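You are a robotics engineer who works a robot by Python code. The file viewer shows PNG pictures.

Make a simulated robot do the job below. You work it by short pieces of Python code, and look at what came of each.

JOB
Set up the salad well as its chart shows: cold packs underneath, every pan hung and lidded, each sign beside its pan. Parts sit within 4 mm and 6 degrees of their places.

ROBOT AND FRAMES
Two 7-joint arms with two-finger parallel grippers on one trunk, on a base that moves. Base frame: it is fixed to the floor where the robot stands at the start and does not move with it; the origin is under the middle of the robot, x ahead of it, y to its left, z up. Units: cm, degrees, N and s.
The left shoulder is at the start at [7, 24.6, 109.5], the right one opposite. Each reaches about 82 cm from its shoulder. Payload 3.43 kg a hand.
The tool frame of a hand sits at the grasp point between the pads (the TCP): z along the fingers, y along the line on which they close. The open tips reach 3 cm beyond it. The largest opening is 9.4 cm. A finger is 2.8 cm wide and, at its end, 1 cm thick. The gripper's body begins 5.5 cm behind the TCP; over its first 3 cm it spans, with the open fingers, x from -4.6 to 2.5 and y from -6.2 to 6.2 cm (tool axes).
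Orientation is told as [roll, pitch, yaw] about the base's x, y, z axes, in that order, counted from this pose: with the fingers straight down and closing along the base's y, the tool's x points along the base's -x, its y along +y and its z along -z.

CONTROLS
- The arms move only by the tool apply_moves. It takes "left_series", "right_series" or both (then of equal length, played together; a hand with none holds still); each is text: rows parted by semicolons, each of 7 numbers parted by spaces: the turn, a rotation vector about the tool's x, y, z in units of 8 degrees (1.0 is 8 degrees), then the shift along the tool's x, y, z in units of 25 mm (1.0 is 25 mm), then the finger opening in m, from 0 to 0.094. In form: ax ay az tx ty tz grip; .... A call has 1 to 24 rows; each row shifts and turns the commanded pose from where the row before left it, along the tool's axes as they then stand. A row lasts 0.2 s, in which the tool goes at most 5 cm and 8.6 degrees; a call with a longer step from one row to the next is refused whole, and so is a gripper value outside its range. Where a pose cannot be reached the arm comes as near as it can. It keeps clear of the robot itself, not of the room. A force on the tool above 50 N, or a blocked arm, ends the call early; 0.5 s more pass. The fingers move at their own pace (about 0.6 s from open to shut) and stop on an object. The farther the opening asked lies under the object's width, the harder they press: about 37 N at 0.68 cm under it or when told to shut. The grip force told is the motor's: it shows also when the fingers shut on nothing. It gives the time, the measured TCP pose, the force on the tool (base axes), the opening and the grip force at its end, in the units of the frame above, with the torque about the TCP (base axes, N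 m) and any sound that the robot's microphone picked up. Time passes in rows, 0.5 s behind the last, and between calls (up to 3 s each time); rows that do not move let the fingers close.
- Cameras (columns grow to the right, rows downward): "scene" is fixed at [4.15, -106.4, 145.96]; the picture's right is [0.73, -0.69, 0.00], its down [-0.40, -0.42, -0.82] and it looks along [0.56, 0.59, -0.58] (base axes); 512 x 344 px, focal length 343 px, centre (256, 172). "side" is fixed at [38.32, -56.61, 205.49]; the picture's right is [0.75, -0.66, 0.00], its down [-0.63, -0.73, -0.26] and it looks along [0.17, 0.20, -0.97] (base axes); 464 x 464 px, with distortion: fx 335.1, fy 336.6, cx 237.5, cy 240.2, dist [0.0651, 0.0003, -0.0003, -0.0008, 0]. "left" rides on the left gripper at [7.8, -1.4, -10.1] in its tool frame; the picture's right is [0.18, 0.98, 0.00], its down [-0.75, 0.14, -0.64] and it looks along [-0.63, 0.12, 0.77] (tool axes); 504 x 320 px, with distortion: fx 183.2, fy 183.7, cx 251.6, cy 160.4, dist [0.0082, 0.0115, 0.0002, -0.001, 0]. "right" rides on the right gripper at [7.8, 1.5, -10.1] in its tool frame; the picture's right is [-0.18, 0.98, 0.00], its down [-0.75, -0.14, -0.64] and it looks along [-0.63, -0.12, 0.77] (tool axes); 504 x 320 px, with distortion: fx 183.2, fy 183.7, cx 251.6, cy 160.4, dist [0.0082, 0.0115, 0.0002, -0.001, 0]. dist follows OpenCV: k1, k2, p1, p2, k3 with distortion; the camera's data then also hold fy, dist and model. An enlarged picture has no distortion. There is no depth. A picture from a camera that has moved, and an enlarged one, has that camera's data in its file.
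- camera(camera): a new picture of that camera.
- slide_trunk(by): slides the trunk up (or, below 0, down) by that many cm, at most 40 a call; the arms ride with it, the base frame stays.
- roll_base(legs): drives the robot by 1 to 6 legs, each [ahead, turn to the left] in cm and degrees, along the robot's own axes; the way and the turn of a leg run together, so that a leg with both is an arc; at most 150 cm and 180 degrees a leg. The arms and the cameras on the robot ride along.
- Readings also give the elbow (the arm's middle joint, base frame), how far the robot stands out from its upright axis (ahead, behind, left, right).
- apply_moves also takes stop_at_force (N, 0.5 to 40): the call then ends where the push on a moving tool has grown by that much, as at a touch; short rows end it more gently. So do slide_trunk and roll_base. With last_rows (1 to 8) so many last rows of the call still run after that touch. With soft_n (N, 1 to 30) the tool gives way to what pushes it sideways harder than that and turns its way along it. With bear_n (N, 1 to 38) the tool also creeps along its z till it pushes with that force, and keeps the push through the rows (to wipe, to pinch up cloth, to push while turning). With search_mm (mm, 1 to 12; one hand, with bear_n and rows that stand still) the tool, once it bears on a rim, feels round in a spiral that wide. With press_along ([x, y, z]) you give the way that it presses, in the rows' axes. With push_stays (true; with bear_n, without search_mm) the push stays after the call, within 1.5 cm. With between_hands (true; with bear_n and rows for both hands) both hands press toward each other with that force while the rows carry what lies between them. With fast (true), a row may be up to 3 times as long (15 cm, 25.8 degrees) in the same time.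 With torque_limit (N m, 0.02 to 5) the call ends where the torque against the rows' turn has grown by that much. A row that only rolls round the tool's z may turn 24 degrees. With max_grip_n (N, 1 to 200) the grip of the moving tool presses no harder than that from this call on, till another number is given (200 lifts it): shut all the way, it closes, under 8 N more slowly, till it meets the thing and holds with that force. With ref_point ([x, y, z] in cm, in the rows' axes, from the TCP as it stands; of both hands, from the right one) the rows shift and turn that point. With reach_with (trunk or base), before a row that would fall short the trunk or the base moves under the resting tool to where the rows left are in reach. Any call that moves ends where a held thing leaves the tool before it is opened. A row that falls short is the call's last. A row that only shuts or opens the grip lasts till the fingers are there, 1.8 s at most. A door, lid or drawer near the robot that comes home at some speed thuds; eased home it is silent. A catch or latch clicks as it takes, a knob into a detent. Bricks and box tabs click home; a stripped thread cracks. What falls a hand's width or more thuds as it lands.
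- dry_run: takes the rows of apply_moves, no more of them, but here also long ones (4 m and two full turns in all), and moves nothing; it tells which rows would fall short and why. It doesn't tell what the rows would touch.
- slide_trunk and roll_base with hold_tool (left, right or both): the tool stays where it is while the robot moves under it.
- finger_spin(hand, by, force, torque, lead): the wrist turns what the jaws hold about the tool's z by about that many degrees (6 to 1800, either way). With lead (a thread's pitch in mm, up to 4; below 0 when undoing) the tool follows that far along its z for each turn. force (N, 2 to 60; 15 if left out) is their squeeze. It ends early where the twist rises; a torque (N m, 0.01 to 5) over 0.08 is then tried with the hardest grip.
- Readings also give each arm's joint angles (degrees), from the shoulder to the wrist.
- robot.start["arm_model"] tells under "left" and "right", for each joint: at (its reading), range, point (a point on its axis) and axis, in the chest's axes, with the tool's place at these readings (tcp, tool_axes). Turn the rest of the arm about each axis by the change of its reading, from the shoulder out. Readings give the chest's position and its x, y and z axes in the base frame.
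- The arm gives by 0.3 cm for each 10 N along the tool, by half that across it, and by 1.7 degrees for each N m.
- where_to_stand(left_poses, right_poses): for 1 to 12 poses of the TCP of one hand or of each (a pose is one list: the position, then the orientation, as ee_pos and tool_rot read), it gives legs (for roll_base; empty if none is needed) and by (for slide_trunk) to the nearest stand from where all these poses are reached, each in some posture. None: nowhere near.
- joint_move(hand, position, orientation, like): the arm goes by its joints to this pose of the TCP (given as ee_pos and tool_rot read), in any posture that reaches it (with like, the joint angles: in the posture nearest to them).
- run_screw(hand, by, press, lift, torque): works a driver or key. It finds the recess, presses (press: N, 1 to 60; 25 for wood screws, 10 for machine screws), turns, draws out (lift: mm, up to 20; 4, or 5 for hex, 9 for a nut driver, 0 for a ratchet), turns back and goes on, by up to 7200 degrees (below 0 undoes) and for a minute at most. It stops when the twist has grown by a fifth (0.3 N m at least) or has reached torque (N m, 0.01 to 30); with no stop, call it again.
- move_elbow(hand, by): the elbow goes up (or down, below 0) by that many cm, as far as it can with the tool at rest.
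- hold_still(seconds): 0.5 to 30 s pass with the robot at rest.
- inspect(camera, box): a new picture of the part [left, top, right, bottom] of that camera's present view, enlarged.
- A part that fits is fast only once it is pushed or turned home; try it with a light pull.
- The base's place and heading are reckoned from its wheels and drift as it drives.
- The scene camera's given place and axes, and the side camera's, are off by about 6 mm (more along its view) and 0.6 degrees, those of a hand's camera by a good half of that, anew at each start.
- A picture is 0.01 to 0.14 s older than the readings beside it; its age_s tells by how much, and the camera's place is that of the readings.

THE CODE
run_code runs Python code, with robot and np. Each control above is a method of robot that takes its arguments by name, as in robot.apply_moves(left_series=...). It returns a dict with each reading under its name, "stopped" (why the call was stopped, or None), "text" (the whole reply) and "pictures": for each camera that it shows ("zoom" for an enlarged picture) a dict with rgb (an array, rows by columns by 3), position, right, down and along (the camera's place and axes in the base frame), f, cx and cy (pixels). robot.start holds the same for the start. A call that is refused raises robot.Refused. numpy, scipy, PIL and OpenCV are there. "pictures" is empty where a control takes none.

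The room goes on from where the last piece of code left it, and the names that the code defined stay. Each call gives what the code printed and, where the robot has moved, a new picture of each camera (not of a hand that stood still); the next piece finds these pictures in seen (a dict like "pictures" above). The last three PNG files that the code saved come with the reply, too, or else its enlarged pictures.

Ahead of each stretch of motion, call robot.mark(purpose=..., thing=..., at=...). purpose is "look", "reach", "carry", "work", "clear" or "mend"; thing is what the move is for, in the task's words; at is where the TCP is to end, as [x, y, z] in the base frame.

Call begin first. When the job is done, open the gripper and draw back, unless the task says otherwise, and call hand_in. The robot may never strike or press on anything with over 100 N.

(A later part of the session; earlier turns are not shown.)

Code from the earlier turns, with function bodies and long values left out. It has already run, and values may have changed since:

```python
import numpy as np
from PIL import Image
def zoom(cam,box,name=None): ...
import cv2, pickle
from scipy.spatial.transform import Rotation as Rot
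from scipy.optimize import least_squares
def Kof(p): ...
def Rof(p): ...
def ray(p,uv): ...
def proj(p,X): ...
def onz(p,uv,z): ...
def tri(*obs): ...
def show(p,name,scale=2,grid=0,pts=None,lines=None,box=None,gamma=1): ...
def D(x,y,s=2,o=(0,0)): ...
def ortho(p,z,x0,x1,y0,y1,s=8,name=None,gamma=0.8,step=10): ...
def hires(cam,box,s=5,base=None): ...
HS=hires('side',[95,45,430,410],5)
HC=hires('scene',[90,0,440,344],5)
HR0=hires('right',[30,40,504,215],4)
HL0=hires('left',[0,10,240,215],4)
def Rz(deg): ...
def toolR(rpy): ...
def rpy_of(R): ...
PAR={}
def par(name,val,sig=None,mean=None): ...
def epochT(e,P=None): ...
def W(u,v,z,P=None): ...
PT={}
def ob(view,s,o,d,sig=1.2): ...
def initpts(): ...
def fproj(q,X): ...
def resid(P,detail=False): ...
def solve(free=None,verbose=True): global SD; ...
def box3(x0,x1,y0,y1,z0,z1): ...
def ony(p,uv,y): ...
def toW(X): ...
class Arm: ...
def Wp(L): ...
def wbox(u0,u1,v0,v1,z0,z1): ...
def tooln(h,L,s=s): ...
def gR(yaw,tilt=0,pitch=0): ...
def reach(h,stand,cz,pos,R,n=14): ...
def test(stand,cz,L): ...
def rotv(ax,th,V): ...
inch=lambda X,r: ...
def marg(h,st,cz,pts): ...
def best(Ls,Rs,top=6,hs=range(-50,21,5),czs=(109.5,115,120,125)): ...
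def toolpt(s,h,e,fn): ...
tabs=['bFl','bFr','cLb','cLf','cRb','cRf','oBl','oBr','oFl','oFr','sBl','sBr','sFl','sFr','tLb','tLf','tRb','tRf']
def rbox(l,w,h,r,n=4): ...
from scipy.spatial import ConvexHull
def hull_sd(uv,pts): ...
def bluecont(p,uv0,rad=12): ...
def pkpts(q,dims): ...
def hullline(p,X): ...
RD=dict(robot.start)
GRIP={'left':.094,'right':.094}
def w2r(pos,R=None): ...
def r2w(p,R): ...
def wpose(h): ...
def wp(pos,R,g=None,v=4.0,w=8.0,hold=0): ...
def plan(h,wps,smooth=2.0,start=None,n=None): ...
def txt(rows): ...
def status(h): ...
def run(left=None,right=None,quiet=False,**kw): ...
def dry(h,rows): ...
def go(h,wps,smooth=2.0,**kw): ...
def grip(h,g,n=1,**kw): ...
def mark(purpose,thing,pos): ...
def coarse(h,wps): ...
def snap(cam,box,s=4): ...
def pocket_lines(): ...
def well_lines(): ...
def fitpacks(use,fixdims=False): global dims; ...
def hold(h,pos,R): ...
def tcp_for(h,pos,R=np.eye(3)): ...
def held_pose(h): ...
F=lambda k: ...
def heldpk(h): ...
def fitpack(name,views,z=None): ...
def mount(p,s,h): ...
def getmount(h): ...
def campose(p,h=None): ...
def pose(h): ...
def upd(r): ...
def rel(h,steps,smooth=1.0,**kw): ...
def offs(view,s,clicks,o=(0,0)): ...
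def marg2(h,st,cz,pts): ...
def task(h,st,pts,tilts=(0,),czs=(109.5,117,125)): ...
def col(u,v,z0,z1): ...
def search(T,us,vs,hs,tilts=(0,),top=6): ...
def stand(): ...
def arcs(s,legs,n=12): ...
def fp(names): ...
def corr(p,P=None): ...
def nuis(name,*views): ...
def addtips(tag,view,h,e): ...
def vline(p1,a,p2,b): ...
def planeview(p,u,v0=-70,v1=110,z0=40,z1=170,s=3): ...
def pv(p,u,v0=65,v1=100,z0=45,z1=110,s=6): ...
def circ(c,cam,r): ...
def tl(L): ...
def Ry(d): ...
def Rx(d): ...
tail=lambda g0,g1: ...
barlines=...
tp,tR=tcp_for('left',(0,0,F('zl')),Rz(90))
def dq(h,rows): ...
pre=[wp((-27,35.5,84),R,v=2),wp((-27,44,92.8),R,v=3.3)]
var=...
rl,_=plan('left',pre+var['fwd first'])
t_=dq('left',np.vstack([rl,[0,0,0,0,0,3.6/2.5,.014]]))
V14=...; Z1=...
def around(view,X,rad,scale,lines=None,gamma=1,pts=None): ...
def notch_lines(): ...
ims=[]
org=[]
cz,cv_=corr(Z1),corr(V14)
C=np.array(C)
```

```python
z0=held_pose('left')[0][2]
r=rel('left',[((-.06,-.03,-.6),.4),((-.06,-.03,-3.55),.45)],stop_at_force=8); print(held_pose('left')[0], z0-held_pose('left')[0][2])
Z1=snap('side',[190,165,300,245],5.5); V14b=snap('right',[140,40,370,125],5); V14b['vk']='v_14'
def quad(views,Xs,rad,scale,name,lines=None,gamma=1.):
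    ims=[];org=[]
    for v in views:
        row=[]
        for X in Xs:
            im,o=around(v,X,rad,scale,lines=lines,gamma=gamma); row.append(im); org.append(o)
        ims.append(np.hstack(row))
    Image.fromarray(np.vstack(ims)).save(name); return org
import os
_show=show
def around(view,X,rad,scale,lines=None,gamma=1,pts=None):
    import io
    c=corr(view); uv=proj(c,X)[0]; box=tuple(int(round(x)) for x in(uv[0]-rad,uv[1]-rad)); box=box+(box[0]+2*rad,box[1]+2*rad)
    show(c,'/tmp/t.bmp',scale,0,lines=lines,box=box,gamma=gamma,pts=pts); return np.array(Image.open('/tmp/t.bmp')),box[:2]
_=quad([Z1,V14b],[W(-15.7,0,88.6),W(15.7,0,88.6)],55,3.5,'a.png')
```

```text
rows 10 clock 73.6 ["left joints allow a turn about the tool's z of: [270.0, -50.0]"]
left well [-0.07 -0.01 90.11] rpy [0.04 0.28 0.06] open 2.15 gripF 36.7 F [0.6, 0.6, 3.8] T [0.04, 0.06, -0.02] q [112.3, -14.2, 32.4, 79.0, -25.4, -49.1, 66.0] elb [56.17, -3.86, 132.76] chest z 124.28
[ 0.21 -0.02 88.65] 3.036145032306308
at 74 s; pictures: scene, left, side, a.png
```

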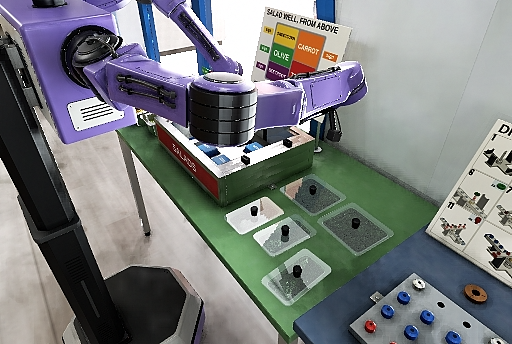

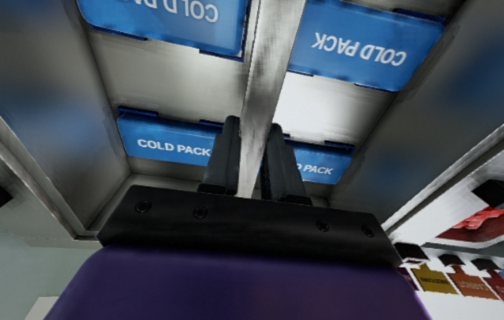

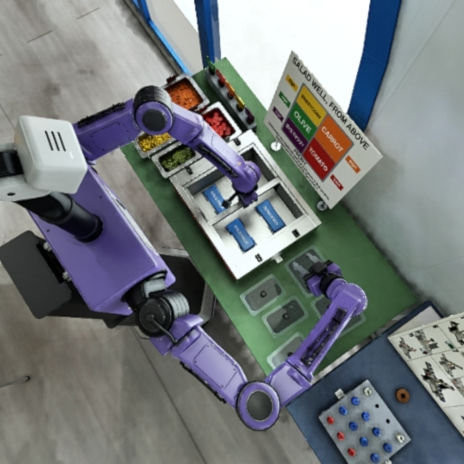

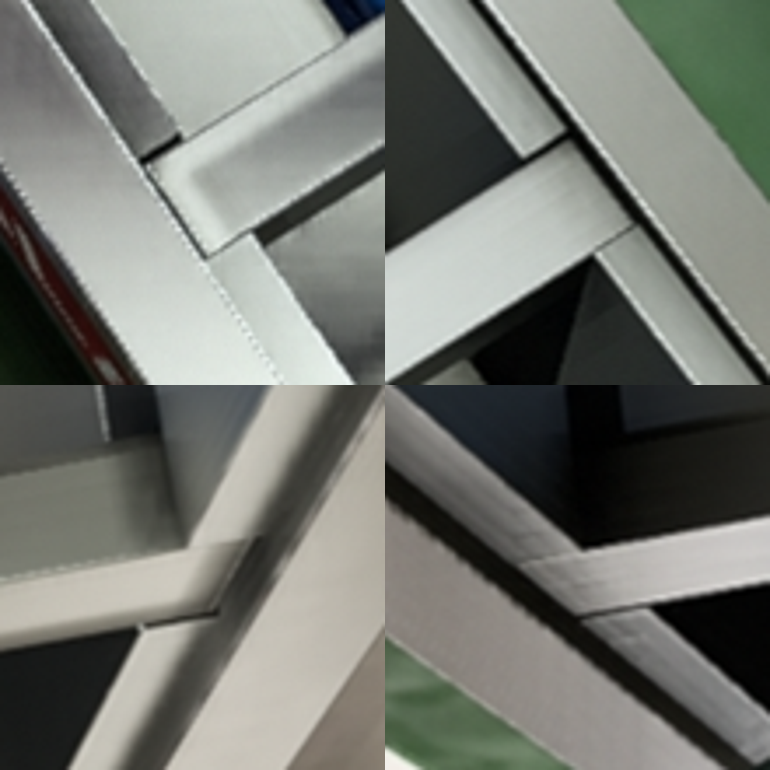

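```python
def rrect(L,Wd,r,step=.35):
    """rounded rectangle, L along y, Wd along x; returns points and tangents (fixed count)"""
    P=[];T=[];hx,hy=Wd/2-r,L/2-r
    for (cx,cy),a0 in(((hx,hy),0),((-hx,hy),90),((-hx,-hy),180),((hx,-hy),270)):
        for a in np.radians(a0+np.array([15,45,75])): P.append((cx+r*np.cos(a),cy+r*np.sin(a),0));T.append((-np.sin(a),np.cos(a),0))
    for s in(-1,1):
        for t in np.linspace(-1,1,36): P.append((s*Wd/2,t*hy,0));T.append((0,s,0))
        for t in np.linspace(-1,1,26): P.append((t*hx,s*L/2,0));T.append((-s,0,0))
    return np.array(P),np.array(T,float)
def rrline(L,Wd,r,z=0):
    hx,hy=Wd/2-r,L/2-r;P=[]
    for (cx,cy),a0 in(((hx,hy),0),((-hx,hy),90),((-hx,-hy),180),((hx,-hy),270)):
        for a in np.radians(a0+np.linspace(0,90,5)): P.append((cx+r*np.cos(a),cy+r*np.sin(a),z))
    return np.array(P+P[:1])
def WW(X):
    w=PAR['well']; return np.array(X,float)@Rz(w[2]).T+[w[0],w[1],0]
def edgefit(views,model,x0,rads=(8,4,2.5),prior=None,thr=2.0,mask=None,verbose=True):
    """model(x)-> (points,tangents) in the well frame"""
    cs=[corr(v) for v in views]; ims=[cv2.GaussianBlur(v['rgb'].astype(np.float32),(0,0),.9) for v in views]; x=np.array(x0,float)
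    for rad in rads:
        P,T=model(x);Mt=[]
        for ci,(c,im) in enumerate(zip(cs,ims)):
            a=proj(c,WW(P));b=proj(c,WW(P+.05*T));t=b-a;t/=np.linalg.norm(t,axis=1)[:,None]+1e-9;n=np.c_[-t[:,1],t[:,0]]
            ss=np.arange(-rad-1,rad+1.01,.25);prof=0
            for k in(-2,0,2):
                g=(a+k*t)[:,None]+ss[None,:,None]*n[:,None]
                prof=prof+cv2.remap(im,g[...,0].astype(np.float32),g[...,1].astype(np.float32),cv2.INTER_LINEAR)/3
            gr=np.linalg.norm(prof[:,4:]-prof[:,:-4],axis=2);s2=ss[2:-2]
            i=(gr*np.exp(-.5*(s2/(1.3*rad))**2)).argmax(1);st=gr[np.arange(len(i)),i]
            H_,W_=im.shape[:2];dep=(WW(P)-c['position'])@c['along']
            ok=(st>thr)&(i>0)&(i<len(s2)-1)&(a[:,0]>rad+4)&(a[:,0]<W_-rad-5)&(a[:,1]>rad+4)&(a[:,1]<H_-rad-5)&(dep>2)
            if mask is not None: ok&=mask(ci,P,a)
            Mt.append((ok,a+s2[i][:,None]*n,n))
        def rs(x):
            P,_=model(x);X=WW(P)
            r=[((proj(c,X[ok])-q[ok])*n[ok]).sum(1) for c,(ok,q,n) in zip(cs,Mt) if ok.any()]
            if prior is not None: r.append((x-np.array(x0))/np.array(prior))
            return np.concatenate(r)
        s=least_squares(rs,x,loss='cauchy',f_scale=max(.7,rad/4));x=s.x
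    if verbose: print('edgefit n',[int(m[0].sum()) for m in Mt],'median',round(float(np.median(np.abs(s.fun))),2),'inl',round(float((np.abs(s.fun)<1).mean()),2))
    return x
T_=lambda k:toW(PT[k](PAR))
PAN={'carrot':np.r_[np.mean([T_(k) for k in('cLb','cLf','cRb','cRf')],0)[:2],0],'tomato':np.r_[np.mean([T_(k) for k in('tLb','tLf','tRb','tRf')],0)[:2],0],
'olive':np.r_[np.mean([T_(k) for k in('oBl','oBr','oFl','oFr')],0)[:2],90],'corn':np.r_[np.mean([T_(k) for k in('sBl','sBr','sFl','sFr')],0)[:2],90],'beet':np.array([-15.5,57.5,91.])}
print(PAN); print({k:T_(k).round(2).tolist() for k in tabs})
BIG={'carrot':1,'tomato':1,'olive':0,'corn':0,'beet':0}
names=list(PAN)
def panmodel(x):
    L,Ws,Wl,rc,fl,ri,zr=x[:7];P=[];T=[]
    for j,n in enumerate(names):
        q=x[7+3*j:10+3*j];Wd=Wl if BIG[n] else Ws
        for pp,tt in(rrect(L,Wd,rc),rrect(L-2*fl,Wd-2*fl,ri)): P.append(pp@Rz(q[2]).T+[q[0],q[1],zr]);T.append(tt@Rz(q[2]).T)
    return np.vstack(P),np.vstack(T)
x=edgefit([HS,HC,HL0,HR0],panmodel,np.r_[17.7,10.7,16.1,1.3,1.5,1.5,84.8,np.concatenate([PAN[n] for n in names])],rads=(9,6,4,2.5))
PD=x[:7]; print('L,Ws,Wl,rc,fl,ri,zr',PD)
for j,n in enumerate(names): PAN[n]=x[7+3*j:10+3*j]
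print(PAN)
def panlines(n,c,R,tab=True):
    L,Ws,Wl,rc,fl,ri,zr=PD;Wd=Wl if BIG[n] else Ws
    Ls=[rrline(L,Wd,rc),rrline(L-2*fl,Wd-2*fl,ri)]
    if tab: Ls+=[np.array([(-TW,s*TD,0),(-TW,s*TD,TH),(TW,s*TD,TH),(TW,s*TD,0)]) for s in(-1,1)]
    return [WW(l@R.T+c) for l in Ls]
TW,TD,TH=2.15,8.36,F('ztab')-PD[6]
allp=sum([panlines(n,np.r_[PAN[n][:2],PD[6]],Rz(PAN[n][2])) for n in names],[])
show(corr(HS),'a.png',1.7,box=(40,120,760,680),lines=allp)
```

```text
{'carrot': array([ 5.25, 53.64,  0.  ]), 'tomato': array([ 8.51, 34.56,  0.  ]), 'olive': array([-10.97,  31.55,  90.  ]), 'corn': array([-13.78,  43.6 ,  90.  ]), 'beet': array([-15.5,  57.5,  91. ])}
{'bFl': [-24.03, 59.48, 87.34], 'bFr': [-23.89, 55.17, 87.33], 'cLb': [7.29, 62.04, 87.34], 'cLf': [3.06, 61.99, 87.34], 'cRb': [7.45, 45.25, 87.34], 'cRf': [3.2, 45.27, 87.37], 'oBl': [-2.59, 33.73, 87.35], 'oBr': [-2.6, 29.38, 87.38], 'oFl': [-19.35, 33.68, 87.31], 'oFr': [-19.34, 29.41, 87.35], 'sBl': [-5.44, 45.73, 87.38], 'sBr': [-5.4, 41.44, 87.38], 'sFl': [-22.14, 45.76, 87.31], 'sFr': [-22.13, 41.45, 87.36], 'tLb': [10.66, 42.91, 87.33], 'tLf': [6.33, 42.93, 87.35], 'tRb': [10.66, 26.19, 87.34], 'tRf': [6.38, 26.22, 87.37]}
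edgefit n [1345, 1221, 1103, 867] median 0.25 inl 0.87
L,Ws,Wl,rc,fl,ri,zr [17.55 10.77 16.17  1.11  1.52  1.69 84.6 ]
{'carrot': array([ 5.21, 53.6 ,  0.28]), 'tomato': array([ 8.5 , 34.55,  0.05]), 'olive': array([-11.  ,  31.56,  89.98]), 'corn': array([-13.81,  43.6 ,  89.97]), 'beet': array([-15.67,  57.67,  92.29])}
at 74 s; pictures: a.png
```

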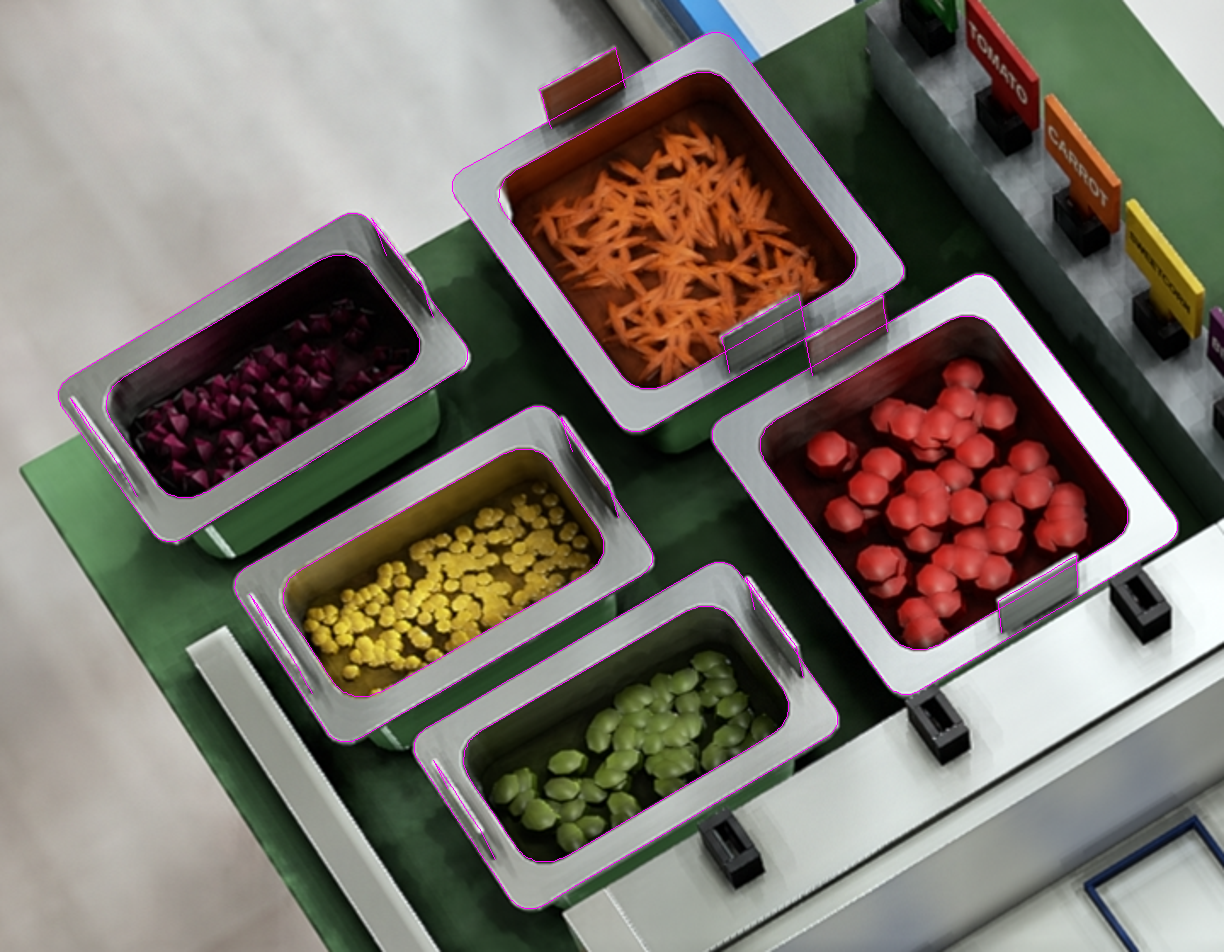

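```python
def tabpos(n,s):
    q=PAN[n]; return np.r_[q[:2],0]+Rz(q[2])@np.array([0,s*TD,0])+[0,0,PD[6]+.35+2.77]
gt=tabpos('carrot',1); Rg=gR(PAN['carrot'][2]); print(gt)
p,R=wpose('left')
rows1=np.array([np.r_[np.zeros(6),.035]]); GRIP['left']=.035
rows2,_=plan('left',[wp((p[0],p[1],95),R,v=3),wp((1,12,101),R,g=.022,v=4.5),wp((gt[0],gt[1],105),Rg,v=4.8)])
rl=np.vstack([rows1,rows2]); t_=dq('left',rl[:24]); print(len(rl),t_)
if t_=='OK':
    mark('reach','carrot pan',gt)
    r=run(left=rl)
    r=upd(robot.slide_trunk(by=-12,hold_tool='right')); print(r['stopped'],RD['clock']); status('left'); status('right')
    L9=snap('left',[20,0,400,215],3); nuis('L9',L9)
    show(corr(L9),'a.png',1.1,50,lines=allp)
```

```text
[ 5.17 61.96 87.72]
19 OK
rows 19 clock 79.1 ["left joints allow a turn about the tool's z of: [180.0, -190.0]"]
left well [  5.11  61.65 104.65] rpy [0.24 0.02 0.04] open 2.26 gripF 0.0 F [-0.8, 0.6, 0.5] T [-0.02, 0.01, 0.0] q [116.4, 46.7, 21.8, 44.7, -16.1, -87.4, 1.9] elb [51.78, 25.55, 130.86] chest z 124.38
None 81.6
left well [ 5.09 61.69 92.79] rpy [ 0.31 -0.1   0.12] open 2.26 gripF 0.1 F [0.2, 0.6, -1.3] T [0.0, -0.01, 0.03] q [116.0, 47.2, 23.3, 44.6, -17.3, -87.8, 2.4] elb [51.56, 25.34, 118.99] chest z 112.36
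right well [  0.02 -32.9  106.21] rpy [  0.16 -44.85  89.93] open 4.01 gripF 0.0 F [0.0, 0.0, 0.6] T [0.01, 0.01, 0.0] q [120.3, 83.4, 68.7, 95.4, -10.2, -103.6, -40.9] elb [30.69, -71.19, 114.55] chest z 112.36
at 82 s; pictures: scene, left, side, a.png
```

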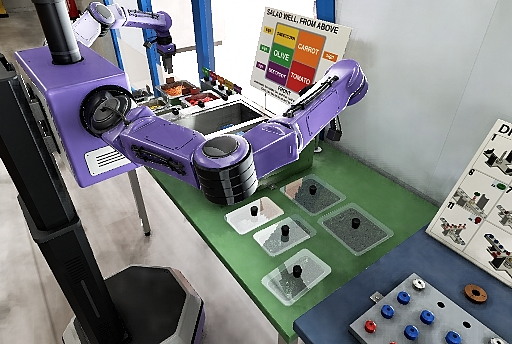

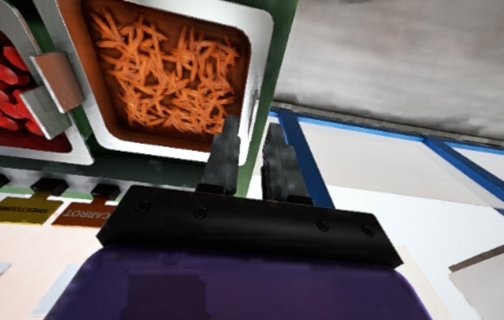

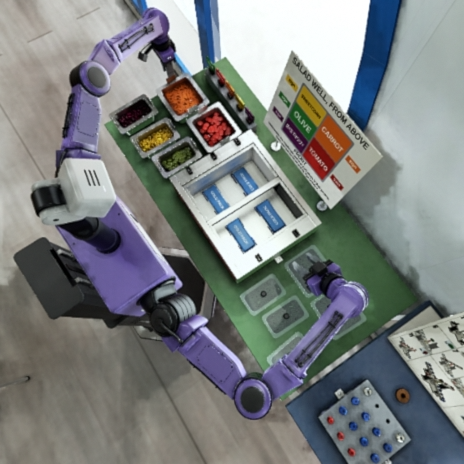

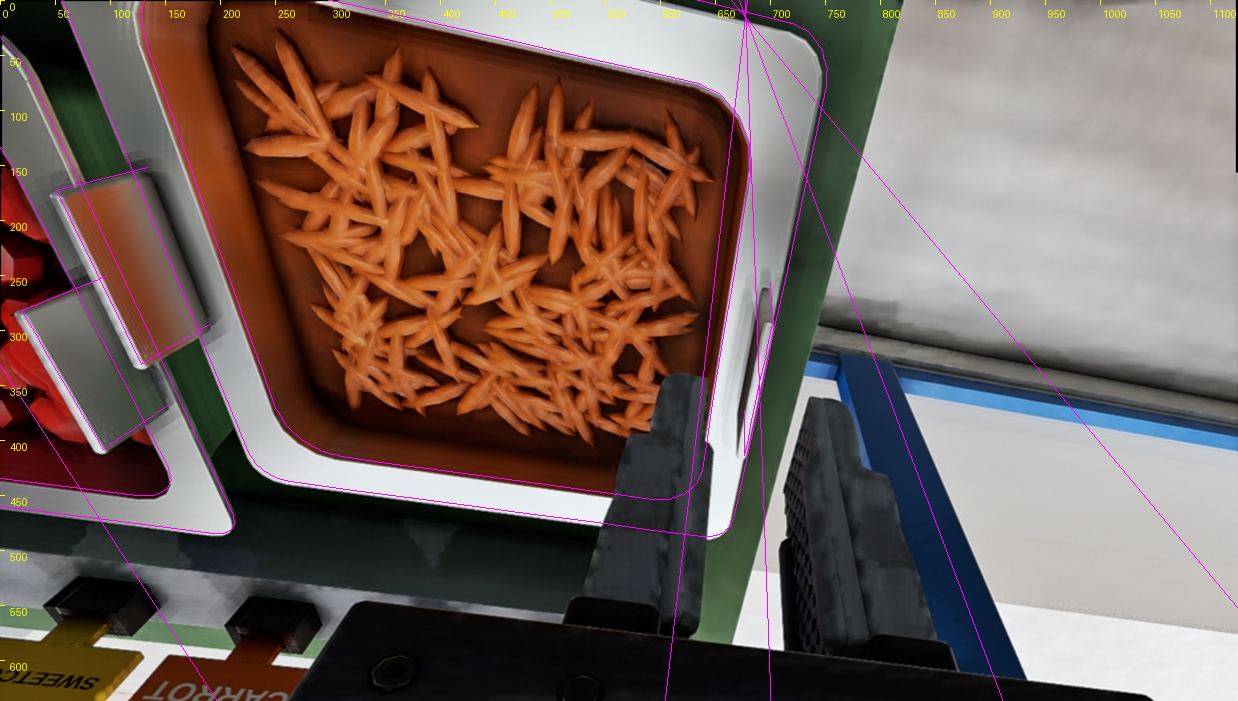

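```python
def pan6(n):
    L,Ws,Wl,rc,fl,ri,zr=PD;Wd=Wl if BIG[n] else Ws
    a,b=rrect(L,Wd,rc),rrect(L-2*fl,Wd-2*fl,ri);P0=np.vstack([a[0],b[0]]);T0=np.vstack([a[1],b[1]])
    tp=[(t*TW,s*TD,TH) for s in(-1,1) for t in np.linspace(-.9,.9,6)]; P0=np.vstack([P0,tp]);T0=np.vstack([T0,[(1,0,0)]*len(tp)])
    def m(x):
        R=Rot.from_euler('xyz',x[3:6],degrees=True).as_matrix(); return P0@R.T+x[:3],T0@R.T
    return m
def handmask(view):
    """pixels of a hand camera's mosaic hidden by its own fingers and rail"""
    h=view['cam'];c=corr(view);p,R=campose(view);Re,te=epochT(view['epoch']);g=view['rd'][h+'_opening']/2
    M=np.zeros(view['rgb'].shape[:2],np.uint8)
    for b in[(-1.6,1.6,g-.25,g+1.75,-6,3),(-1.6,1.6,-g-1.75,-g+.25,-6,3),(-2.5,2.5,-5.5,5.5,-7.5,-5.7),(-2.5,2.5,-5.5,5.5,-9,-7)]:
        X=np.array([Re@(p+R@np.array((x,y,z)))+te for x in b[:2] for y in b[2:4] for z in b[4:]]);uv=proj(c,X)
        cv2.fillConvexPoly(M,uv[ConvexHull(uv).vertices].astype(np.int32),1)
    return M
def mkmask(views,extra=None):
    Ms=[handmask(v) if v['cam'] in('left','right') else None for v in views]
    def f(ci,P,a):
        ok=np.ones(len(a),bool)
        if Ms[ci] is not None:
            H_,W_=Ms[ci].shape; ok=Ms[ci][np.clip(a[:,1],0,H_-1).astype(int),np.clip(a[:,0],0,W_-1).astype(int)]==0
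        return ok if extra is None else ok&extra(ci,P,a)
    return f
def fitpan(n,views,x0,prior=(1,1,1,5,5,5),rads=(10,6,3)):
    x=edgefit(views,pan6(n),x0,rads=rads,prior=prior,mask=mkmask(views)); print(n,x); return x
def x2cR(x): return x[:3],Rot.from_euler('xyz',x[3:6],degrees=True).as_matrix()
def cR2x(c,R): return np.r_[c,Rot.from_matrix(R).as_euler('xyz',degrees=True)]
def table_x(n): return np.r_[PAN[n][:2],PD[6],0,0,PAN[n][2]]
x=fitpan('carrot',[L9],table_x('carrot'),prior=(1,1,.02,.02,.02,2))
def tabgrasp(x,s):
    c,R=x2cR(x); return c+R@np.array([0,s*TD,0])+[0,0,.35+2.77]
gt=tabgrasp(x,1); Rg=gR(x[5]); print(gt)
rl,_=plan('left',[wp(gt+[0,0,3],Rg,v=1.5),wp(gt,Rg,v=1.5)],smooth=1.5)
r=run(left=np.vstack([rl]+tail(.022,0.0)))
F0=np.array(RD['left_force']);T0=np.array(RD['left_ft_torque'])
mark('carry','carrot pan',gt+[0,0,2])
r=rel('left',[((0,0,2),.7)],smooth=1.5)
L10=snap('left',[0,0,300,215],3)
x0=table_x('carrot'); x0[2]+=1.5; x0[3]=3
x=fitpan('carrot',[L10],x0,rads=(25,14,7,3))
show(corr(L10),'a.png',1.1,50,lines=panlines('carrot',*x2cR(x)))
Z=snap('scene',[150,60,220,107],6); show(Z,'b.png',1.5)
```

```text
edgefit n [198] median 0.17 inl 0.76
carrot [ 5.31 53.56 84.71  0.   -0.    0.25]
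[ 5.28 61.92 87.83]
rows 8 clock 83.8 ["left joints allow a turn about the tool's z of: [180.0, -190.0]"]
left well [ 5.26 61.91 87.75] rpy [-0.06 -0.21  0.52] open 0.29 gripF 37.3 F [0.0, -0.1, 2.3] T [0.03, 0.02, -0.06] q [108.0, 46.3, 24.5, 41.1, -15.8, -82.6, -1.3] elb [52.66, 25.25, 116.48] chest z 112.36
rows 5 clock 85.8 ["left joints allow a turn about the tool's z of: [180.0, -190.0]"]
left well [ 5.34 62.07 89.66] rpy [-0.01 -0.06  0.47] open 0.29 gripF 36.5 F [-0.7, -0.2, -6.3] T [0.6, -0.11, -0.03] q [110.4, 46.1, 23.8, 41.2, -15.3, -85.2, -0.2] elb [52.5, 24.94, 117.18] chest z 112.31
edgefit n [158] median 0.25 inl 0.88
carrot [ 5.41 53.68 86.42  0.65 -0.01  0.46]
at 86 s; pictures: scene, left, side, a.png, b.png
```

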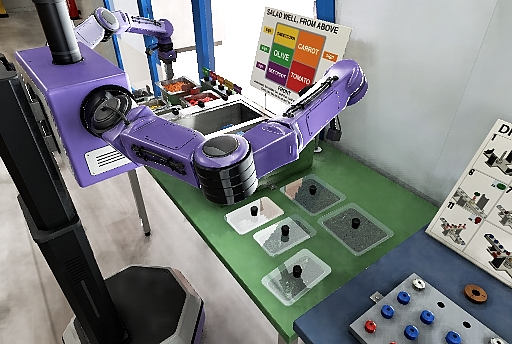

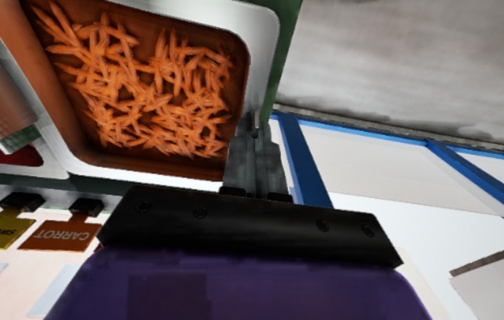

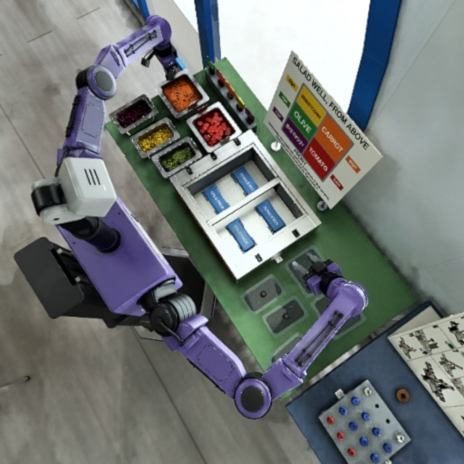

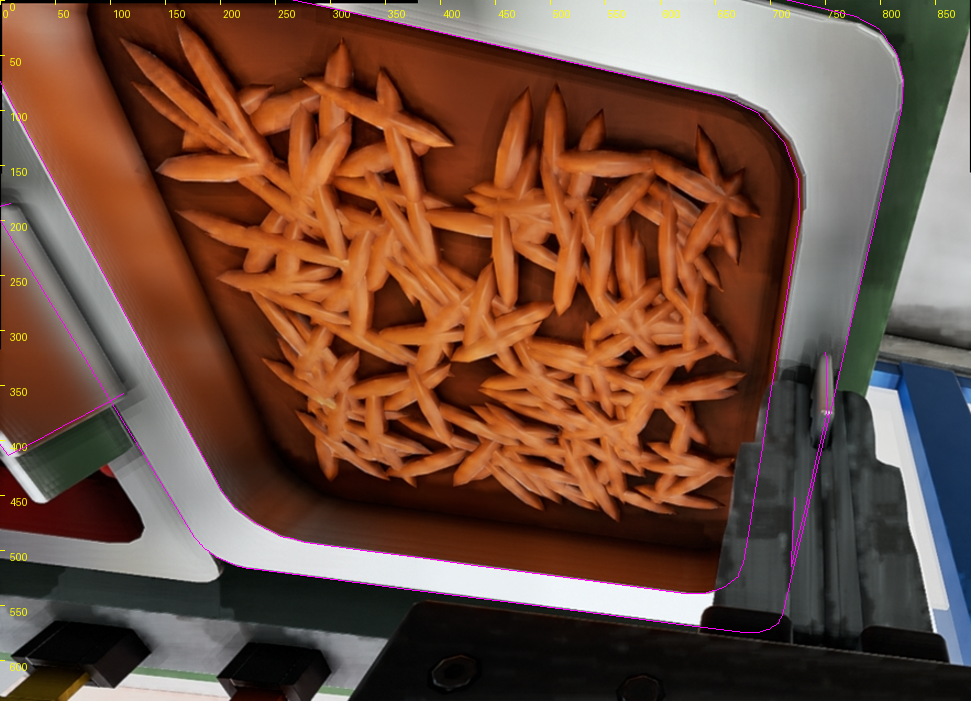

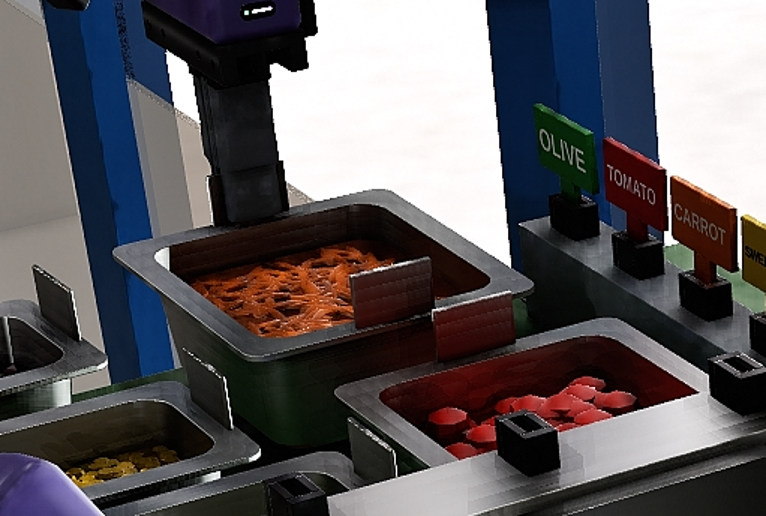

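```python
hold('left',*x2cR(x))
ZR=F('zl')+.2
PLACE={'carrot':(8.15,-8.87),'tomato':(-8.13,-8.87),'corn':(10.85,8.87),'olive':(0,8.87),'beet':(-10.85,8.87)}
tp,tR=tcp_for('left',np.r_[PLACE['carrot'],ZR]); print(tp,rpy_of(tR))
p,R=wpose('left')
rl,_=plan('left',[wp((p[0]-.3,p[1],99.5),tR,v=3.2),wp((5.5,50,102.4),tR,v=4),wp((tp[0]-.2,tp[1],102.4),tR,v=4.5),wp(tp+[-.2,0,3],tR,v=3)],smooth=3)
t_=dq('left',rl[:24]); print(len(rl),t_)
```

```text
in hand [-0.   -8.39  3.24] [-179.34   -0.05 -179.99]
[ 8.14 -0.45 91.93] [-0.66 -0.05  0.01]
23 OK
at 86 s; pictures: scene, side
```

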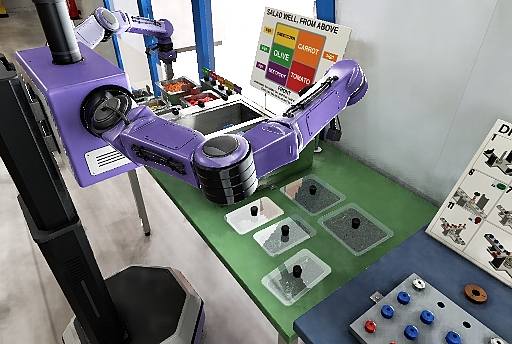

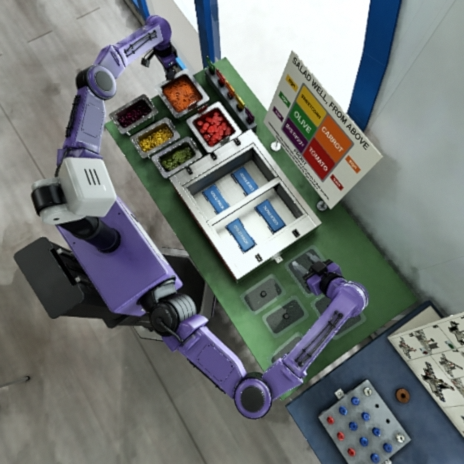

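```python
mark('carry','carrot pan',tp)
r=run(left=rl)
print(cR2x(*held_pose('left')))
Z=snap('side',[228,168,315,245],5); V15=snap('right',[110,15,340,150],4); L11=snap('left',[0,0,420,215],2.5)
nuis('15',V15); nuis('L11',L11)
x=fitpan('carrot',[Z,V15],cR2x(*held_pose('left')),rads=(9,5,3))
show(corr(Z),'a.png',1.9,lines=panlines('carrot',*x2cR(x))+well_lines())
show(corr(V15),'b.png',1.2,50,lines=panlines('carrot',*x2cR(x))+well_lines())
show(corr(L11),'c.png',1.1,50,lines=panlines('carrot',*held_pose('left')))
```

```text
rows 23 clock 91.3 ["left joints allow a turn about the tool's z of: [270.0, -60.0]"]
left well [ 7.81 -0.39 95.13] rpy [-0.65 -0.1   0.08] open 0.29 gripF 36.9 F [-0.7, 0.2, -8.4] T [0.66, -0.07, 0.02] q [123.6, -12.3, 36.5, 62.6, -3.7, -77.2, 60.6] elb [54.43, -3.15, 125.33] chest z 112.07
[ 7.83 -8.81 91.99  0.01 -0.05  0.08]
edgefit n [283, 248] median 0.55 inl 0.7
carrot [ 7.79 -8.9  91.96 -0.26 -0.07  0.01]
at 91 s; pictures: scene, left, side, a.png, b.png, c.png
```

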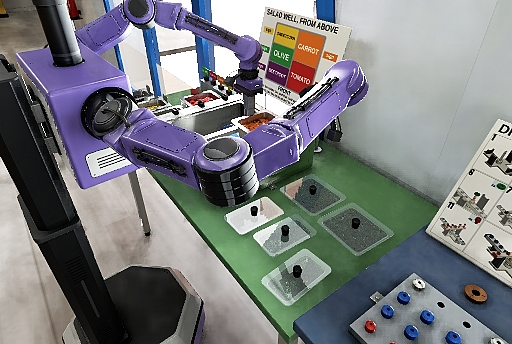

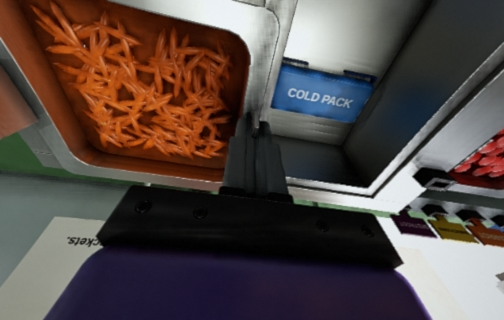

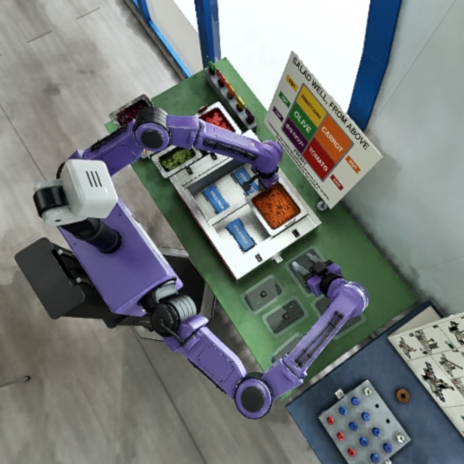

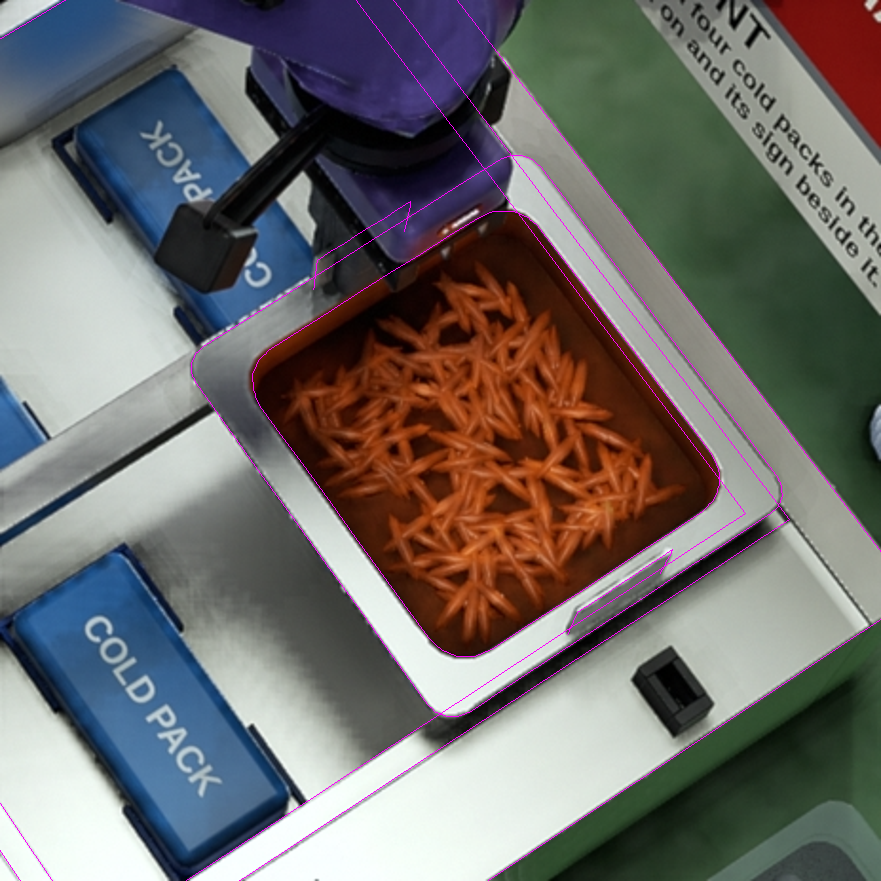

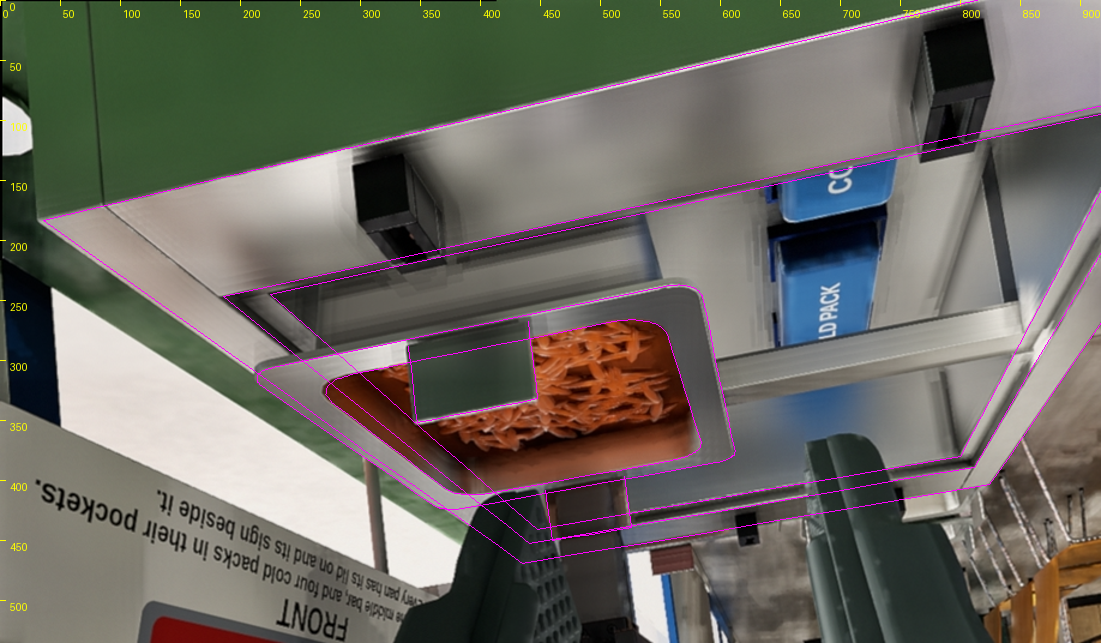

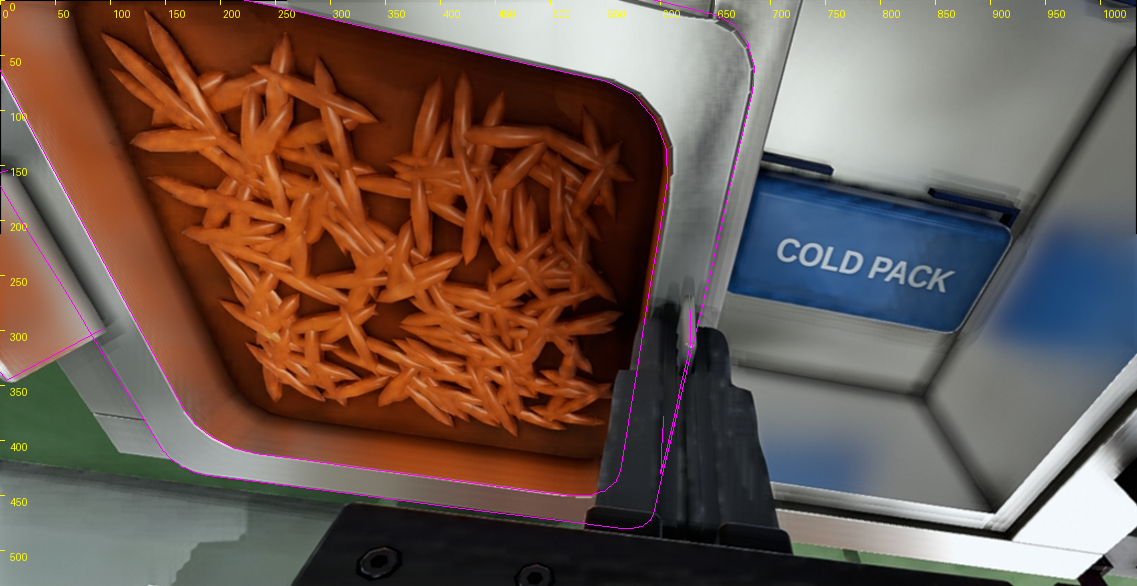

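```python
c0=np.array([7.8,-8.88,91.97])
r=rel('left',[(np.array([8.0,-8.8,90.2])-c0,.5),(np.array([8.0,-8.8,89.02])-c0,.45),(np.array([8.22,-8.9,88.95])-c0,.15),(np.array([8.22,-8.9,88.4])-c0,.25)],stop_at_force=6)
print(cR2x(*held_pose('left')))
Z=snap('side',[228,168,315,245],5); V15=snap('right',[110,15,340,150],4); V15['vk']='v_15'
x=fitpan('carrot',[Z],cR2x(*held_pose('left')),prior=(1,1,.1,.5,.5,2),rads=(4,3,2))
show(corr(Z),'a.png',1.9)
show(corr(V15),'b.png',1.2,50)
```

```text
STOPPED stopped in row 12 (left hand): the force on the tool changed by as much as was asked; the commanded pose now lies on the row's line, as far along as the tool got
rows 12 clock 94.3 ["left joints allow a turn about the tool's z of: [260.0, -50.0]", "stopped in row 12 (left hand): the force on the tool changed by as much as was asked; the commanded pose now lies on the row's line, as far along as the tool got"]
left well [ 8.22 -0.52 92.2 ] rpy [-0.7  -0.26  0.01] open 0.29 gripF 37.0 F [-0.7, 0.3, -7.4] T [0.62, -0.16, -0.02] q [119.4, -13.5, 34.8, 61.0, -5.8, -73.8, 59.3] elb [55.15, -3.56, 123.89] chest z 112.35
[ 8.23 -8.94 89.06 -0.04 -0.21  0.  ]
edgefit n [278] median 0.49 inl 0.81
carrot [ 7.85 -9.24 90.17 -0.87  0.01 -0.24]
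at 94 s; pictures: scene, left, side, a.png, b.png
```

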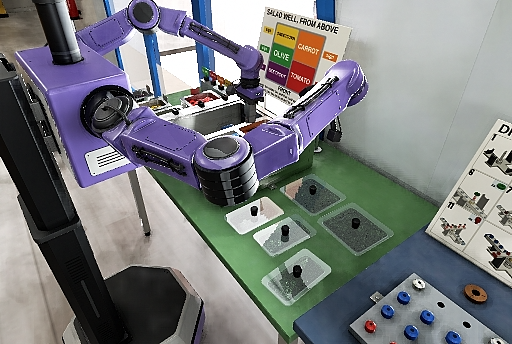

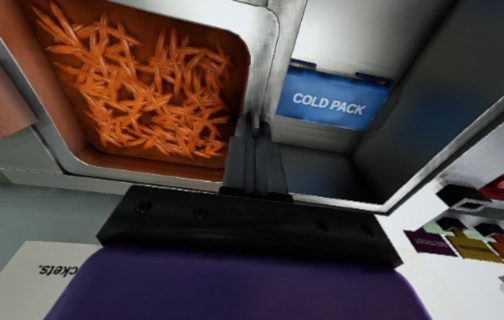

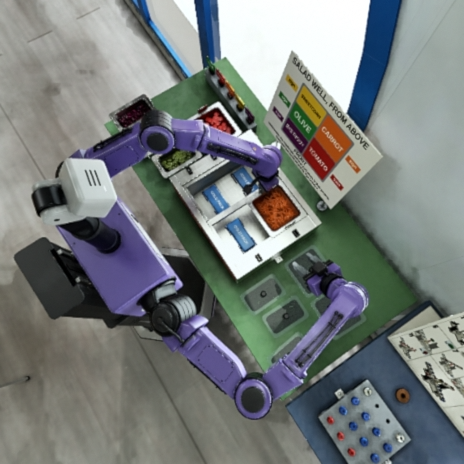

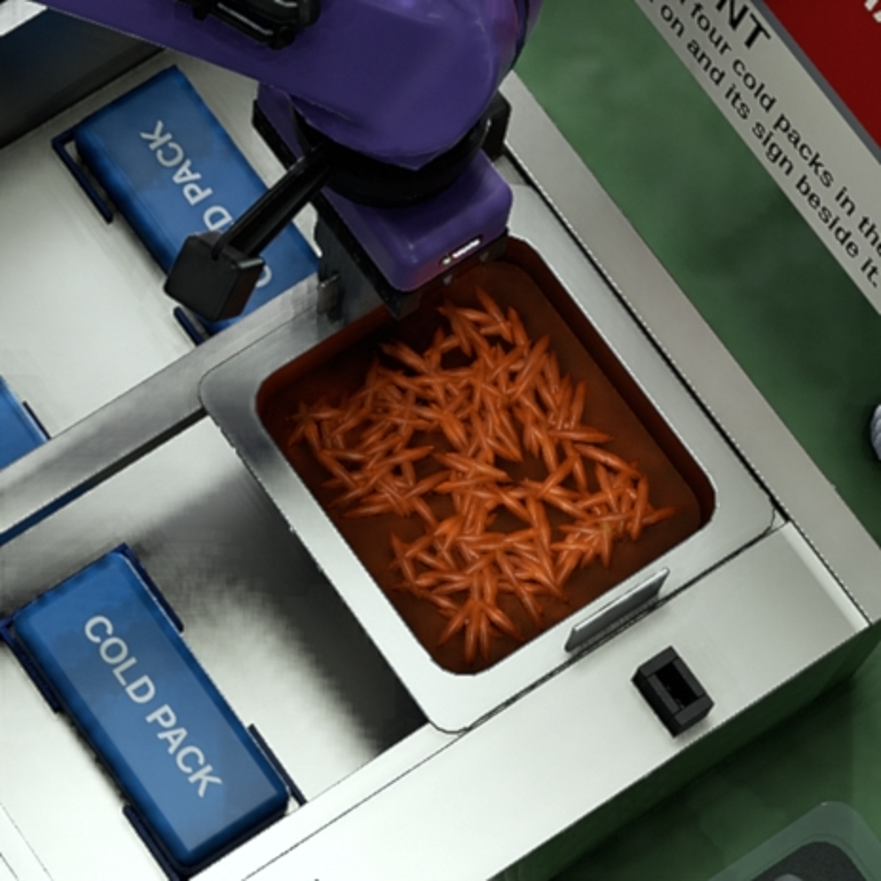

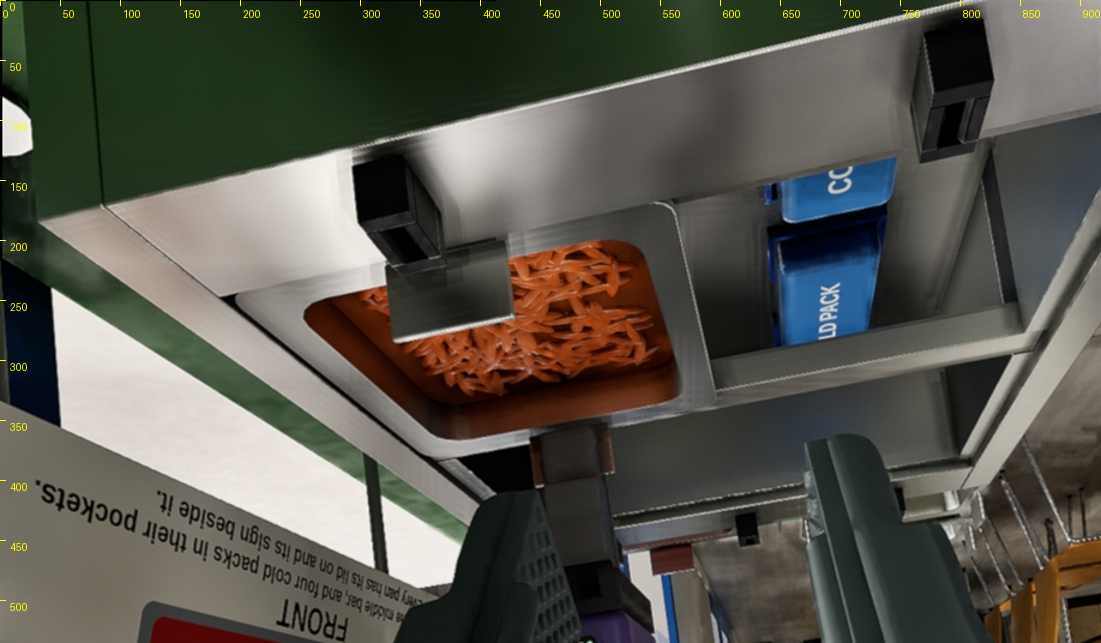

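```python
p,R=wpose('left')
gt=tabgrasp(table_x('tomato'),1); Rg=gR(PAN['tomato'][2]); print(gt)
mark('clear','carrot pan',p+[0,0,5])
r=go('left',[wp(p+[0,0,-.35],R,v=.35,hold=1),wp(p+[0,0,-.35],R,g=.022)],smooth=.01)
def fitflat(n,views,x0,z,rads=(4,3,2)):
    m=pan6(n); x=edgefit(views,lambda y:m(np.r_[y[0],y[1],z,0,0,y[2]]),[x0[0],x0[1],x0[2]],rads=rads,prior=(1,1,3),mask=mkmask(views)); print(n,x); return x
mark('reach','tomato pan',gt)
p,R=wpose('left')
rl,_=plan('left',[wp((p[0],p[1],97.5),R,v=3),wp((gt[0],gt[1],96),Rg,v=4.8),wp(gt+[0,0,3],Rg,v=3),wp(gt,Rg,v=1.5)])
rl=np.vstack([rl]+tail(.022,0.0)); t_=dq('left',rl[:24]); print(len(rl),t_)
if t_=='OK':
    r=run(left=rl)
    L12=snap('left',[0,0,300,215],3)
    x=fitpan('tomato',[L12],table_x('tomato'),rads=(14,7,3))
    show(corr(L12),'c.png',.9,50,lines=panlines('tomato',*x2cR(x)))
    Z=snap('side',[228,168,315,245],5); V15=snap('right',[110,15,340,150],4); V15['vk']='v_15'
    xc=fitflat('carrot',[Z],(8.2,-8.9,0),88.85)
    show(corr(Z),'a.png',1.9); show(corr(V15),'b.png',1.2,50,lines=panlines('carrot',np.r_[xc[:2],88.85],Rz(xc[2])))
```

```text
[ 8.49 42.91 87.72]
rows 3 clock 95.7 ["left joints allow a turn about the tool's z of: [260.0, -50.0]"]
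left well [ 8.17 -0.6  91.69] rpy [-0.55 -0.22  0.01] open 2.19 gripF 0.0 F [0.3, 0.3, 0.3] T [-0.01, 0.02, 0.0] q [118.8, -13.9, 34.6, 60.6, -5.9, -73.4, 59.3] elb [55.36, -4.0, 123.4] chest z 112.51
20 OK
rows 20 clock 100.3 ["left joints allow a turn about the tool's z of: [210.0, -180.0]"]
left well [ 8.65 43.   87.47] rpy [-0.16  0.05  0.07] open 0.67 gripF 37.3 F [0.7, -0.5, 0.7] T [-0.01, 0.02, 0.04] q [120.5, 33.9, 19.4, 70.0, -21.9, -68.2, 20.1] elb [54.16, 20.09, 122.22] chest z 112.54
edgefit n [128] median 0.23 inl 0.84
tomato [ 8.63 34.59 84.58  0.36  0.21  0.25]
edgefit n [284] median 0.58 inl 0.68
carrot [ 8.27 -8.99  0.02]
at 100 s; pictures: scene, left, side, c.png, a.png, b.png
```

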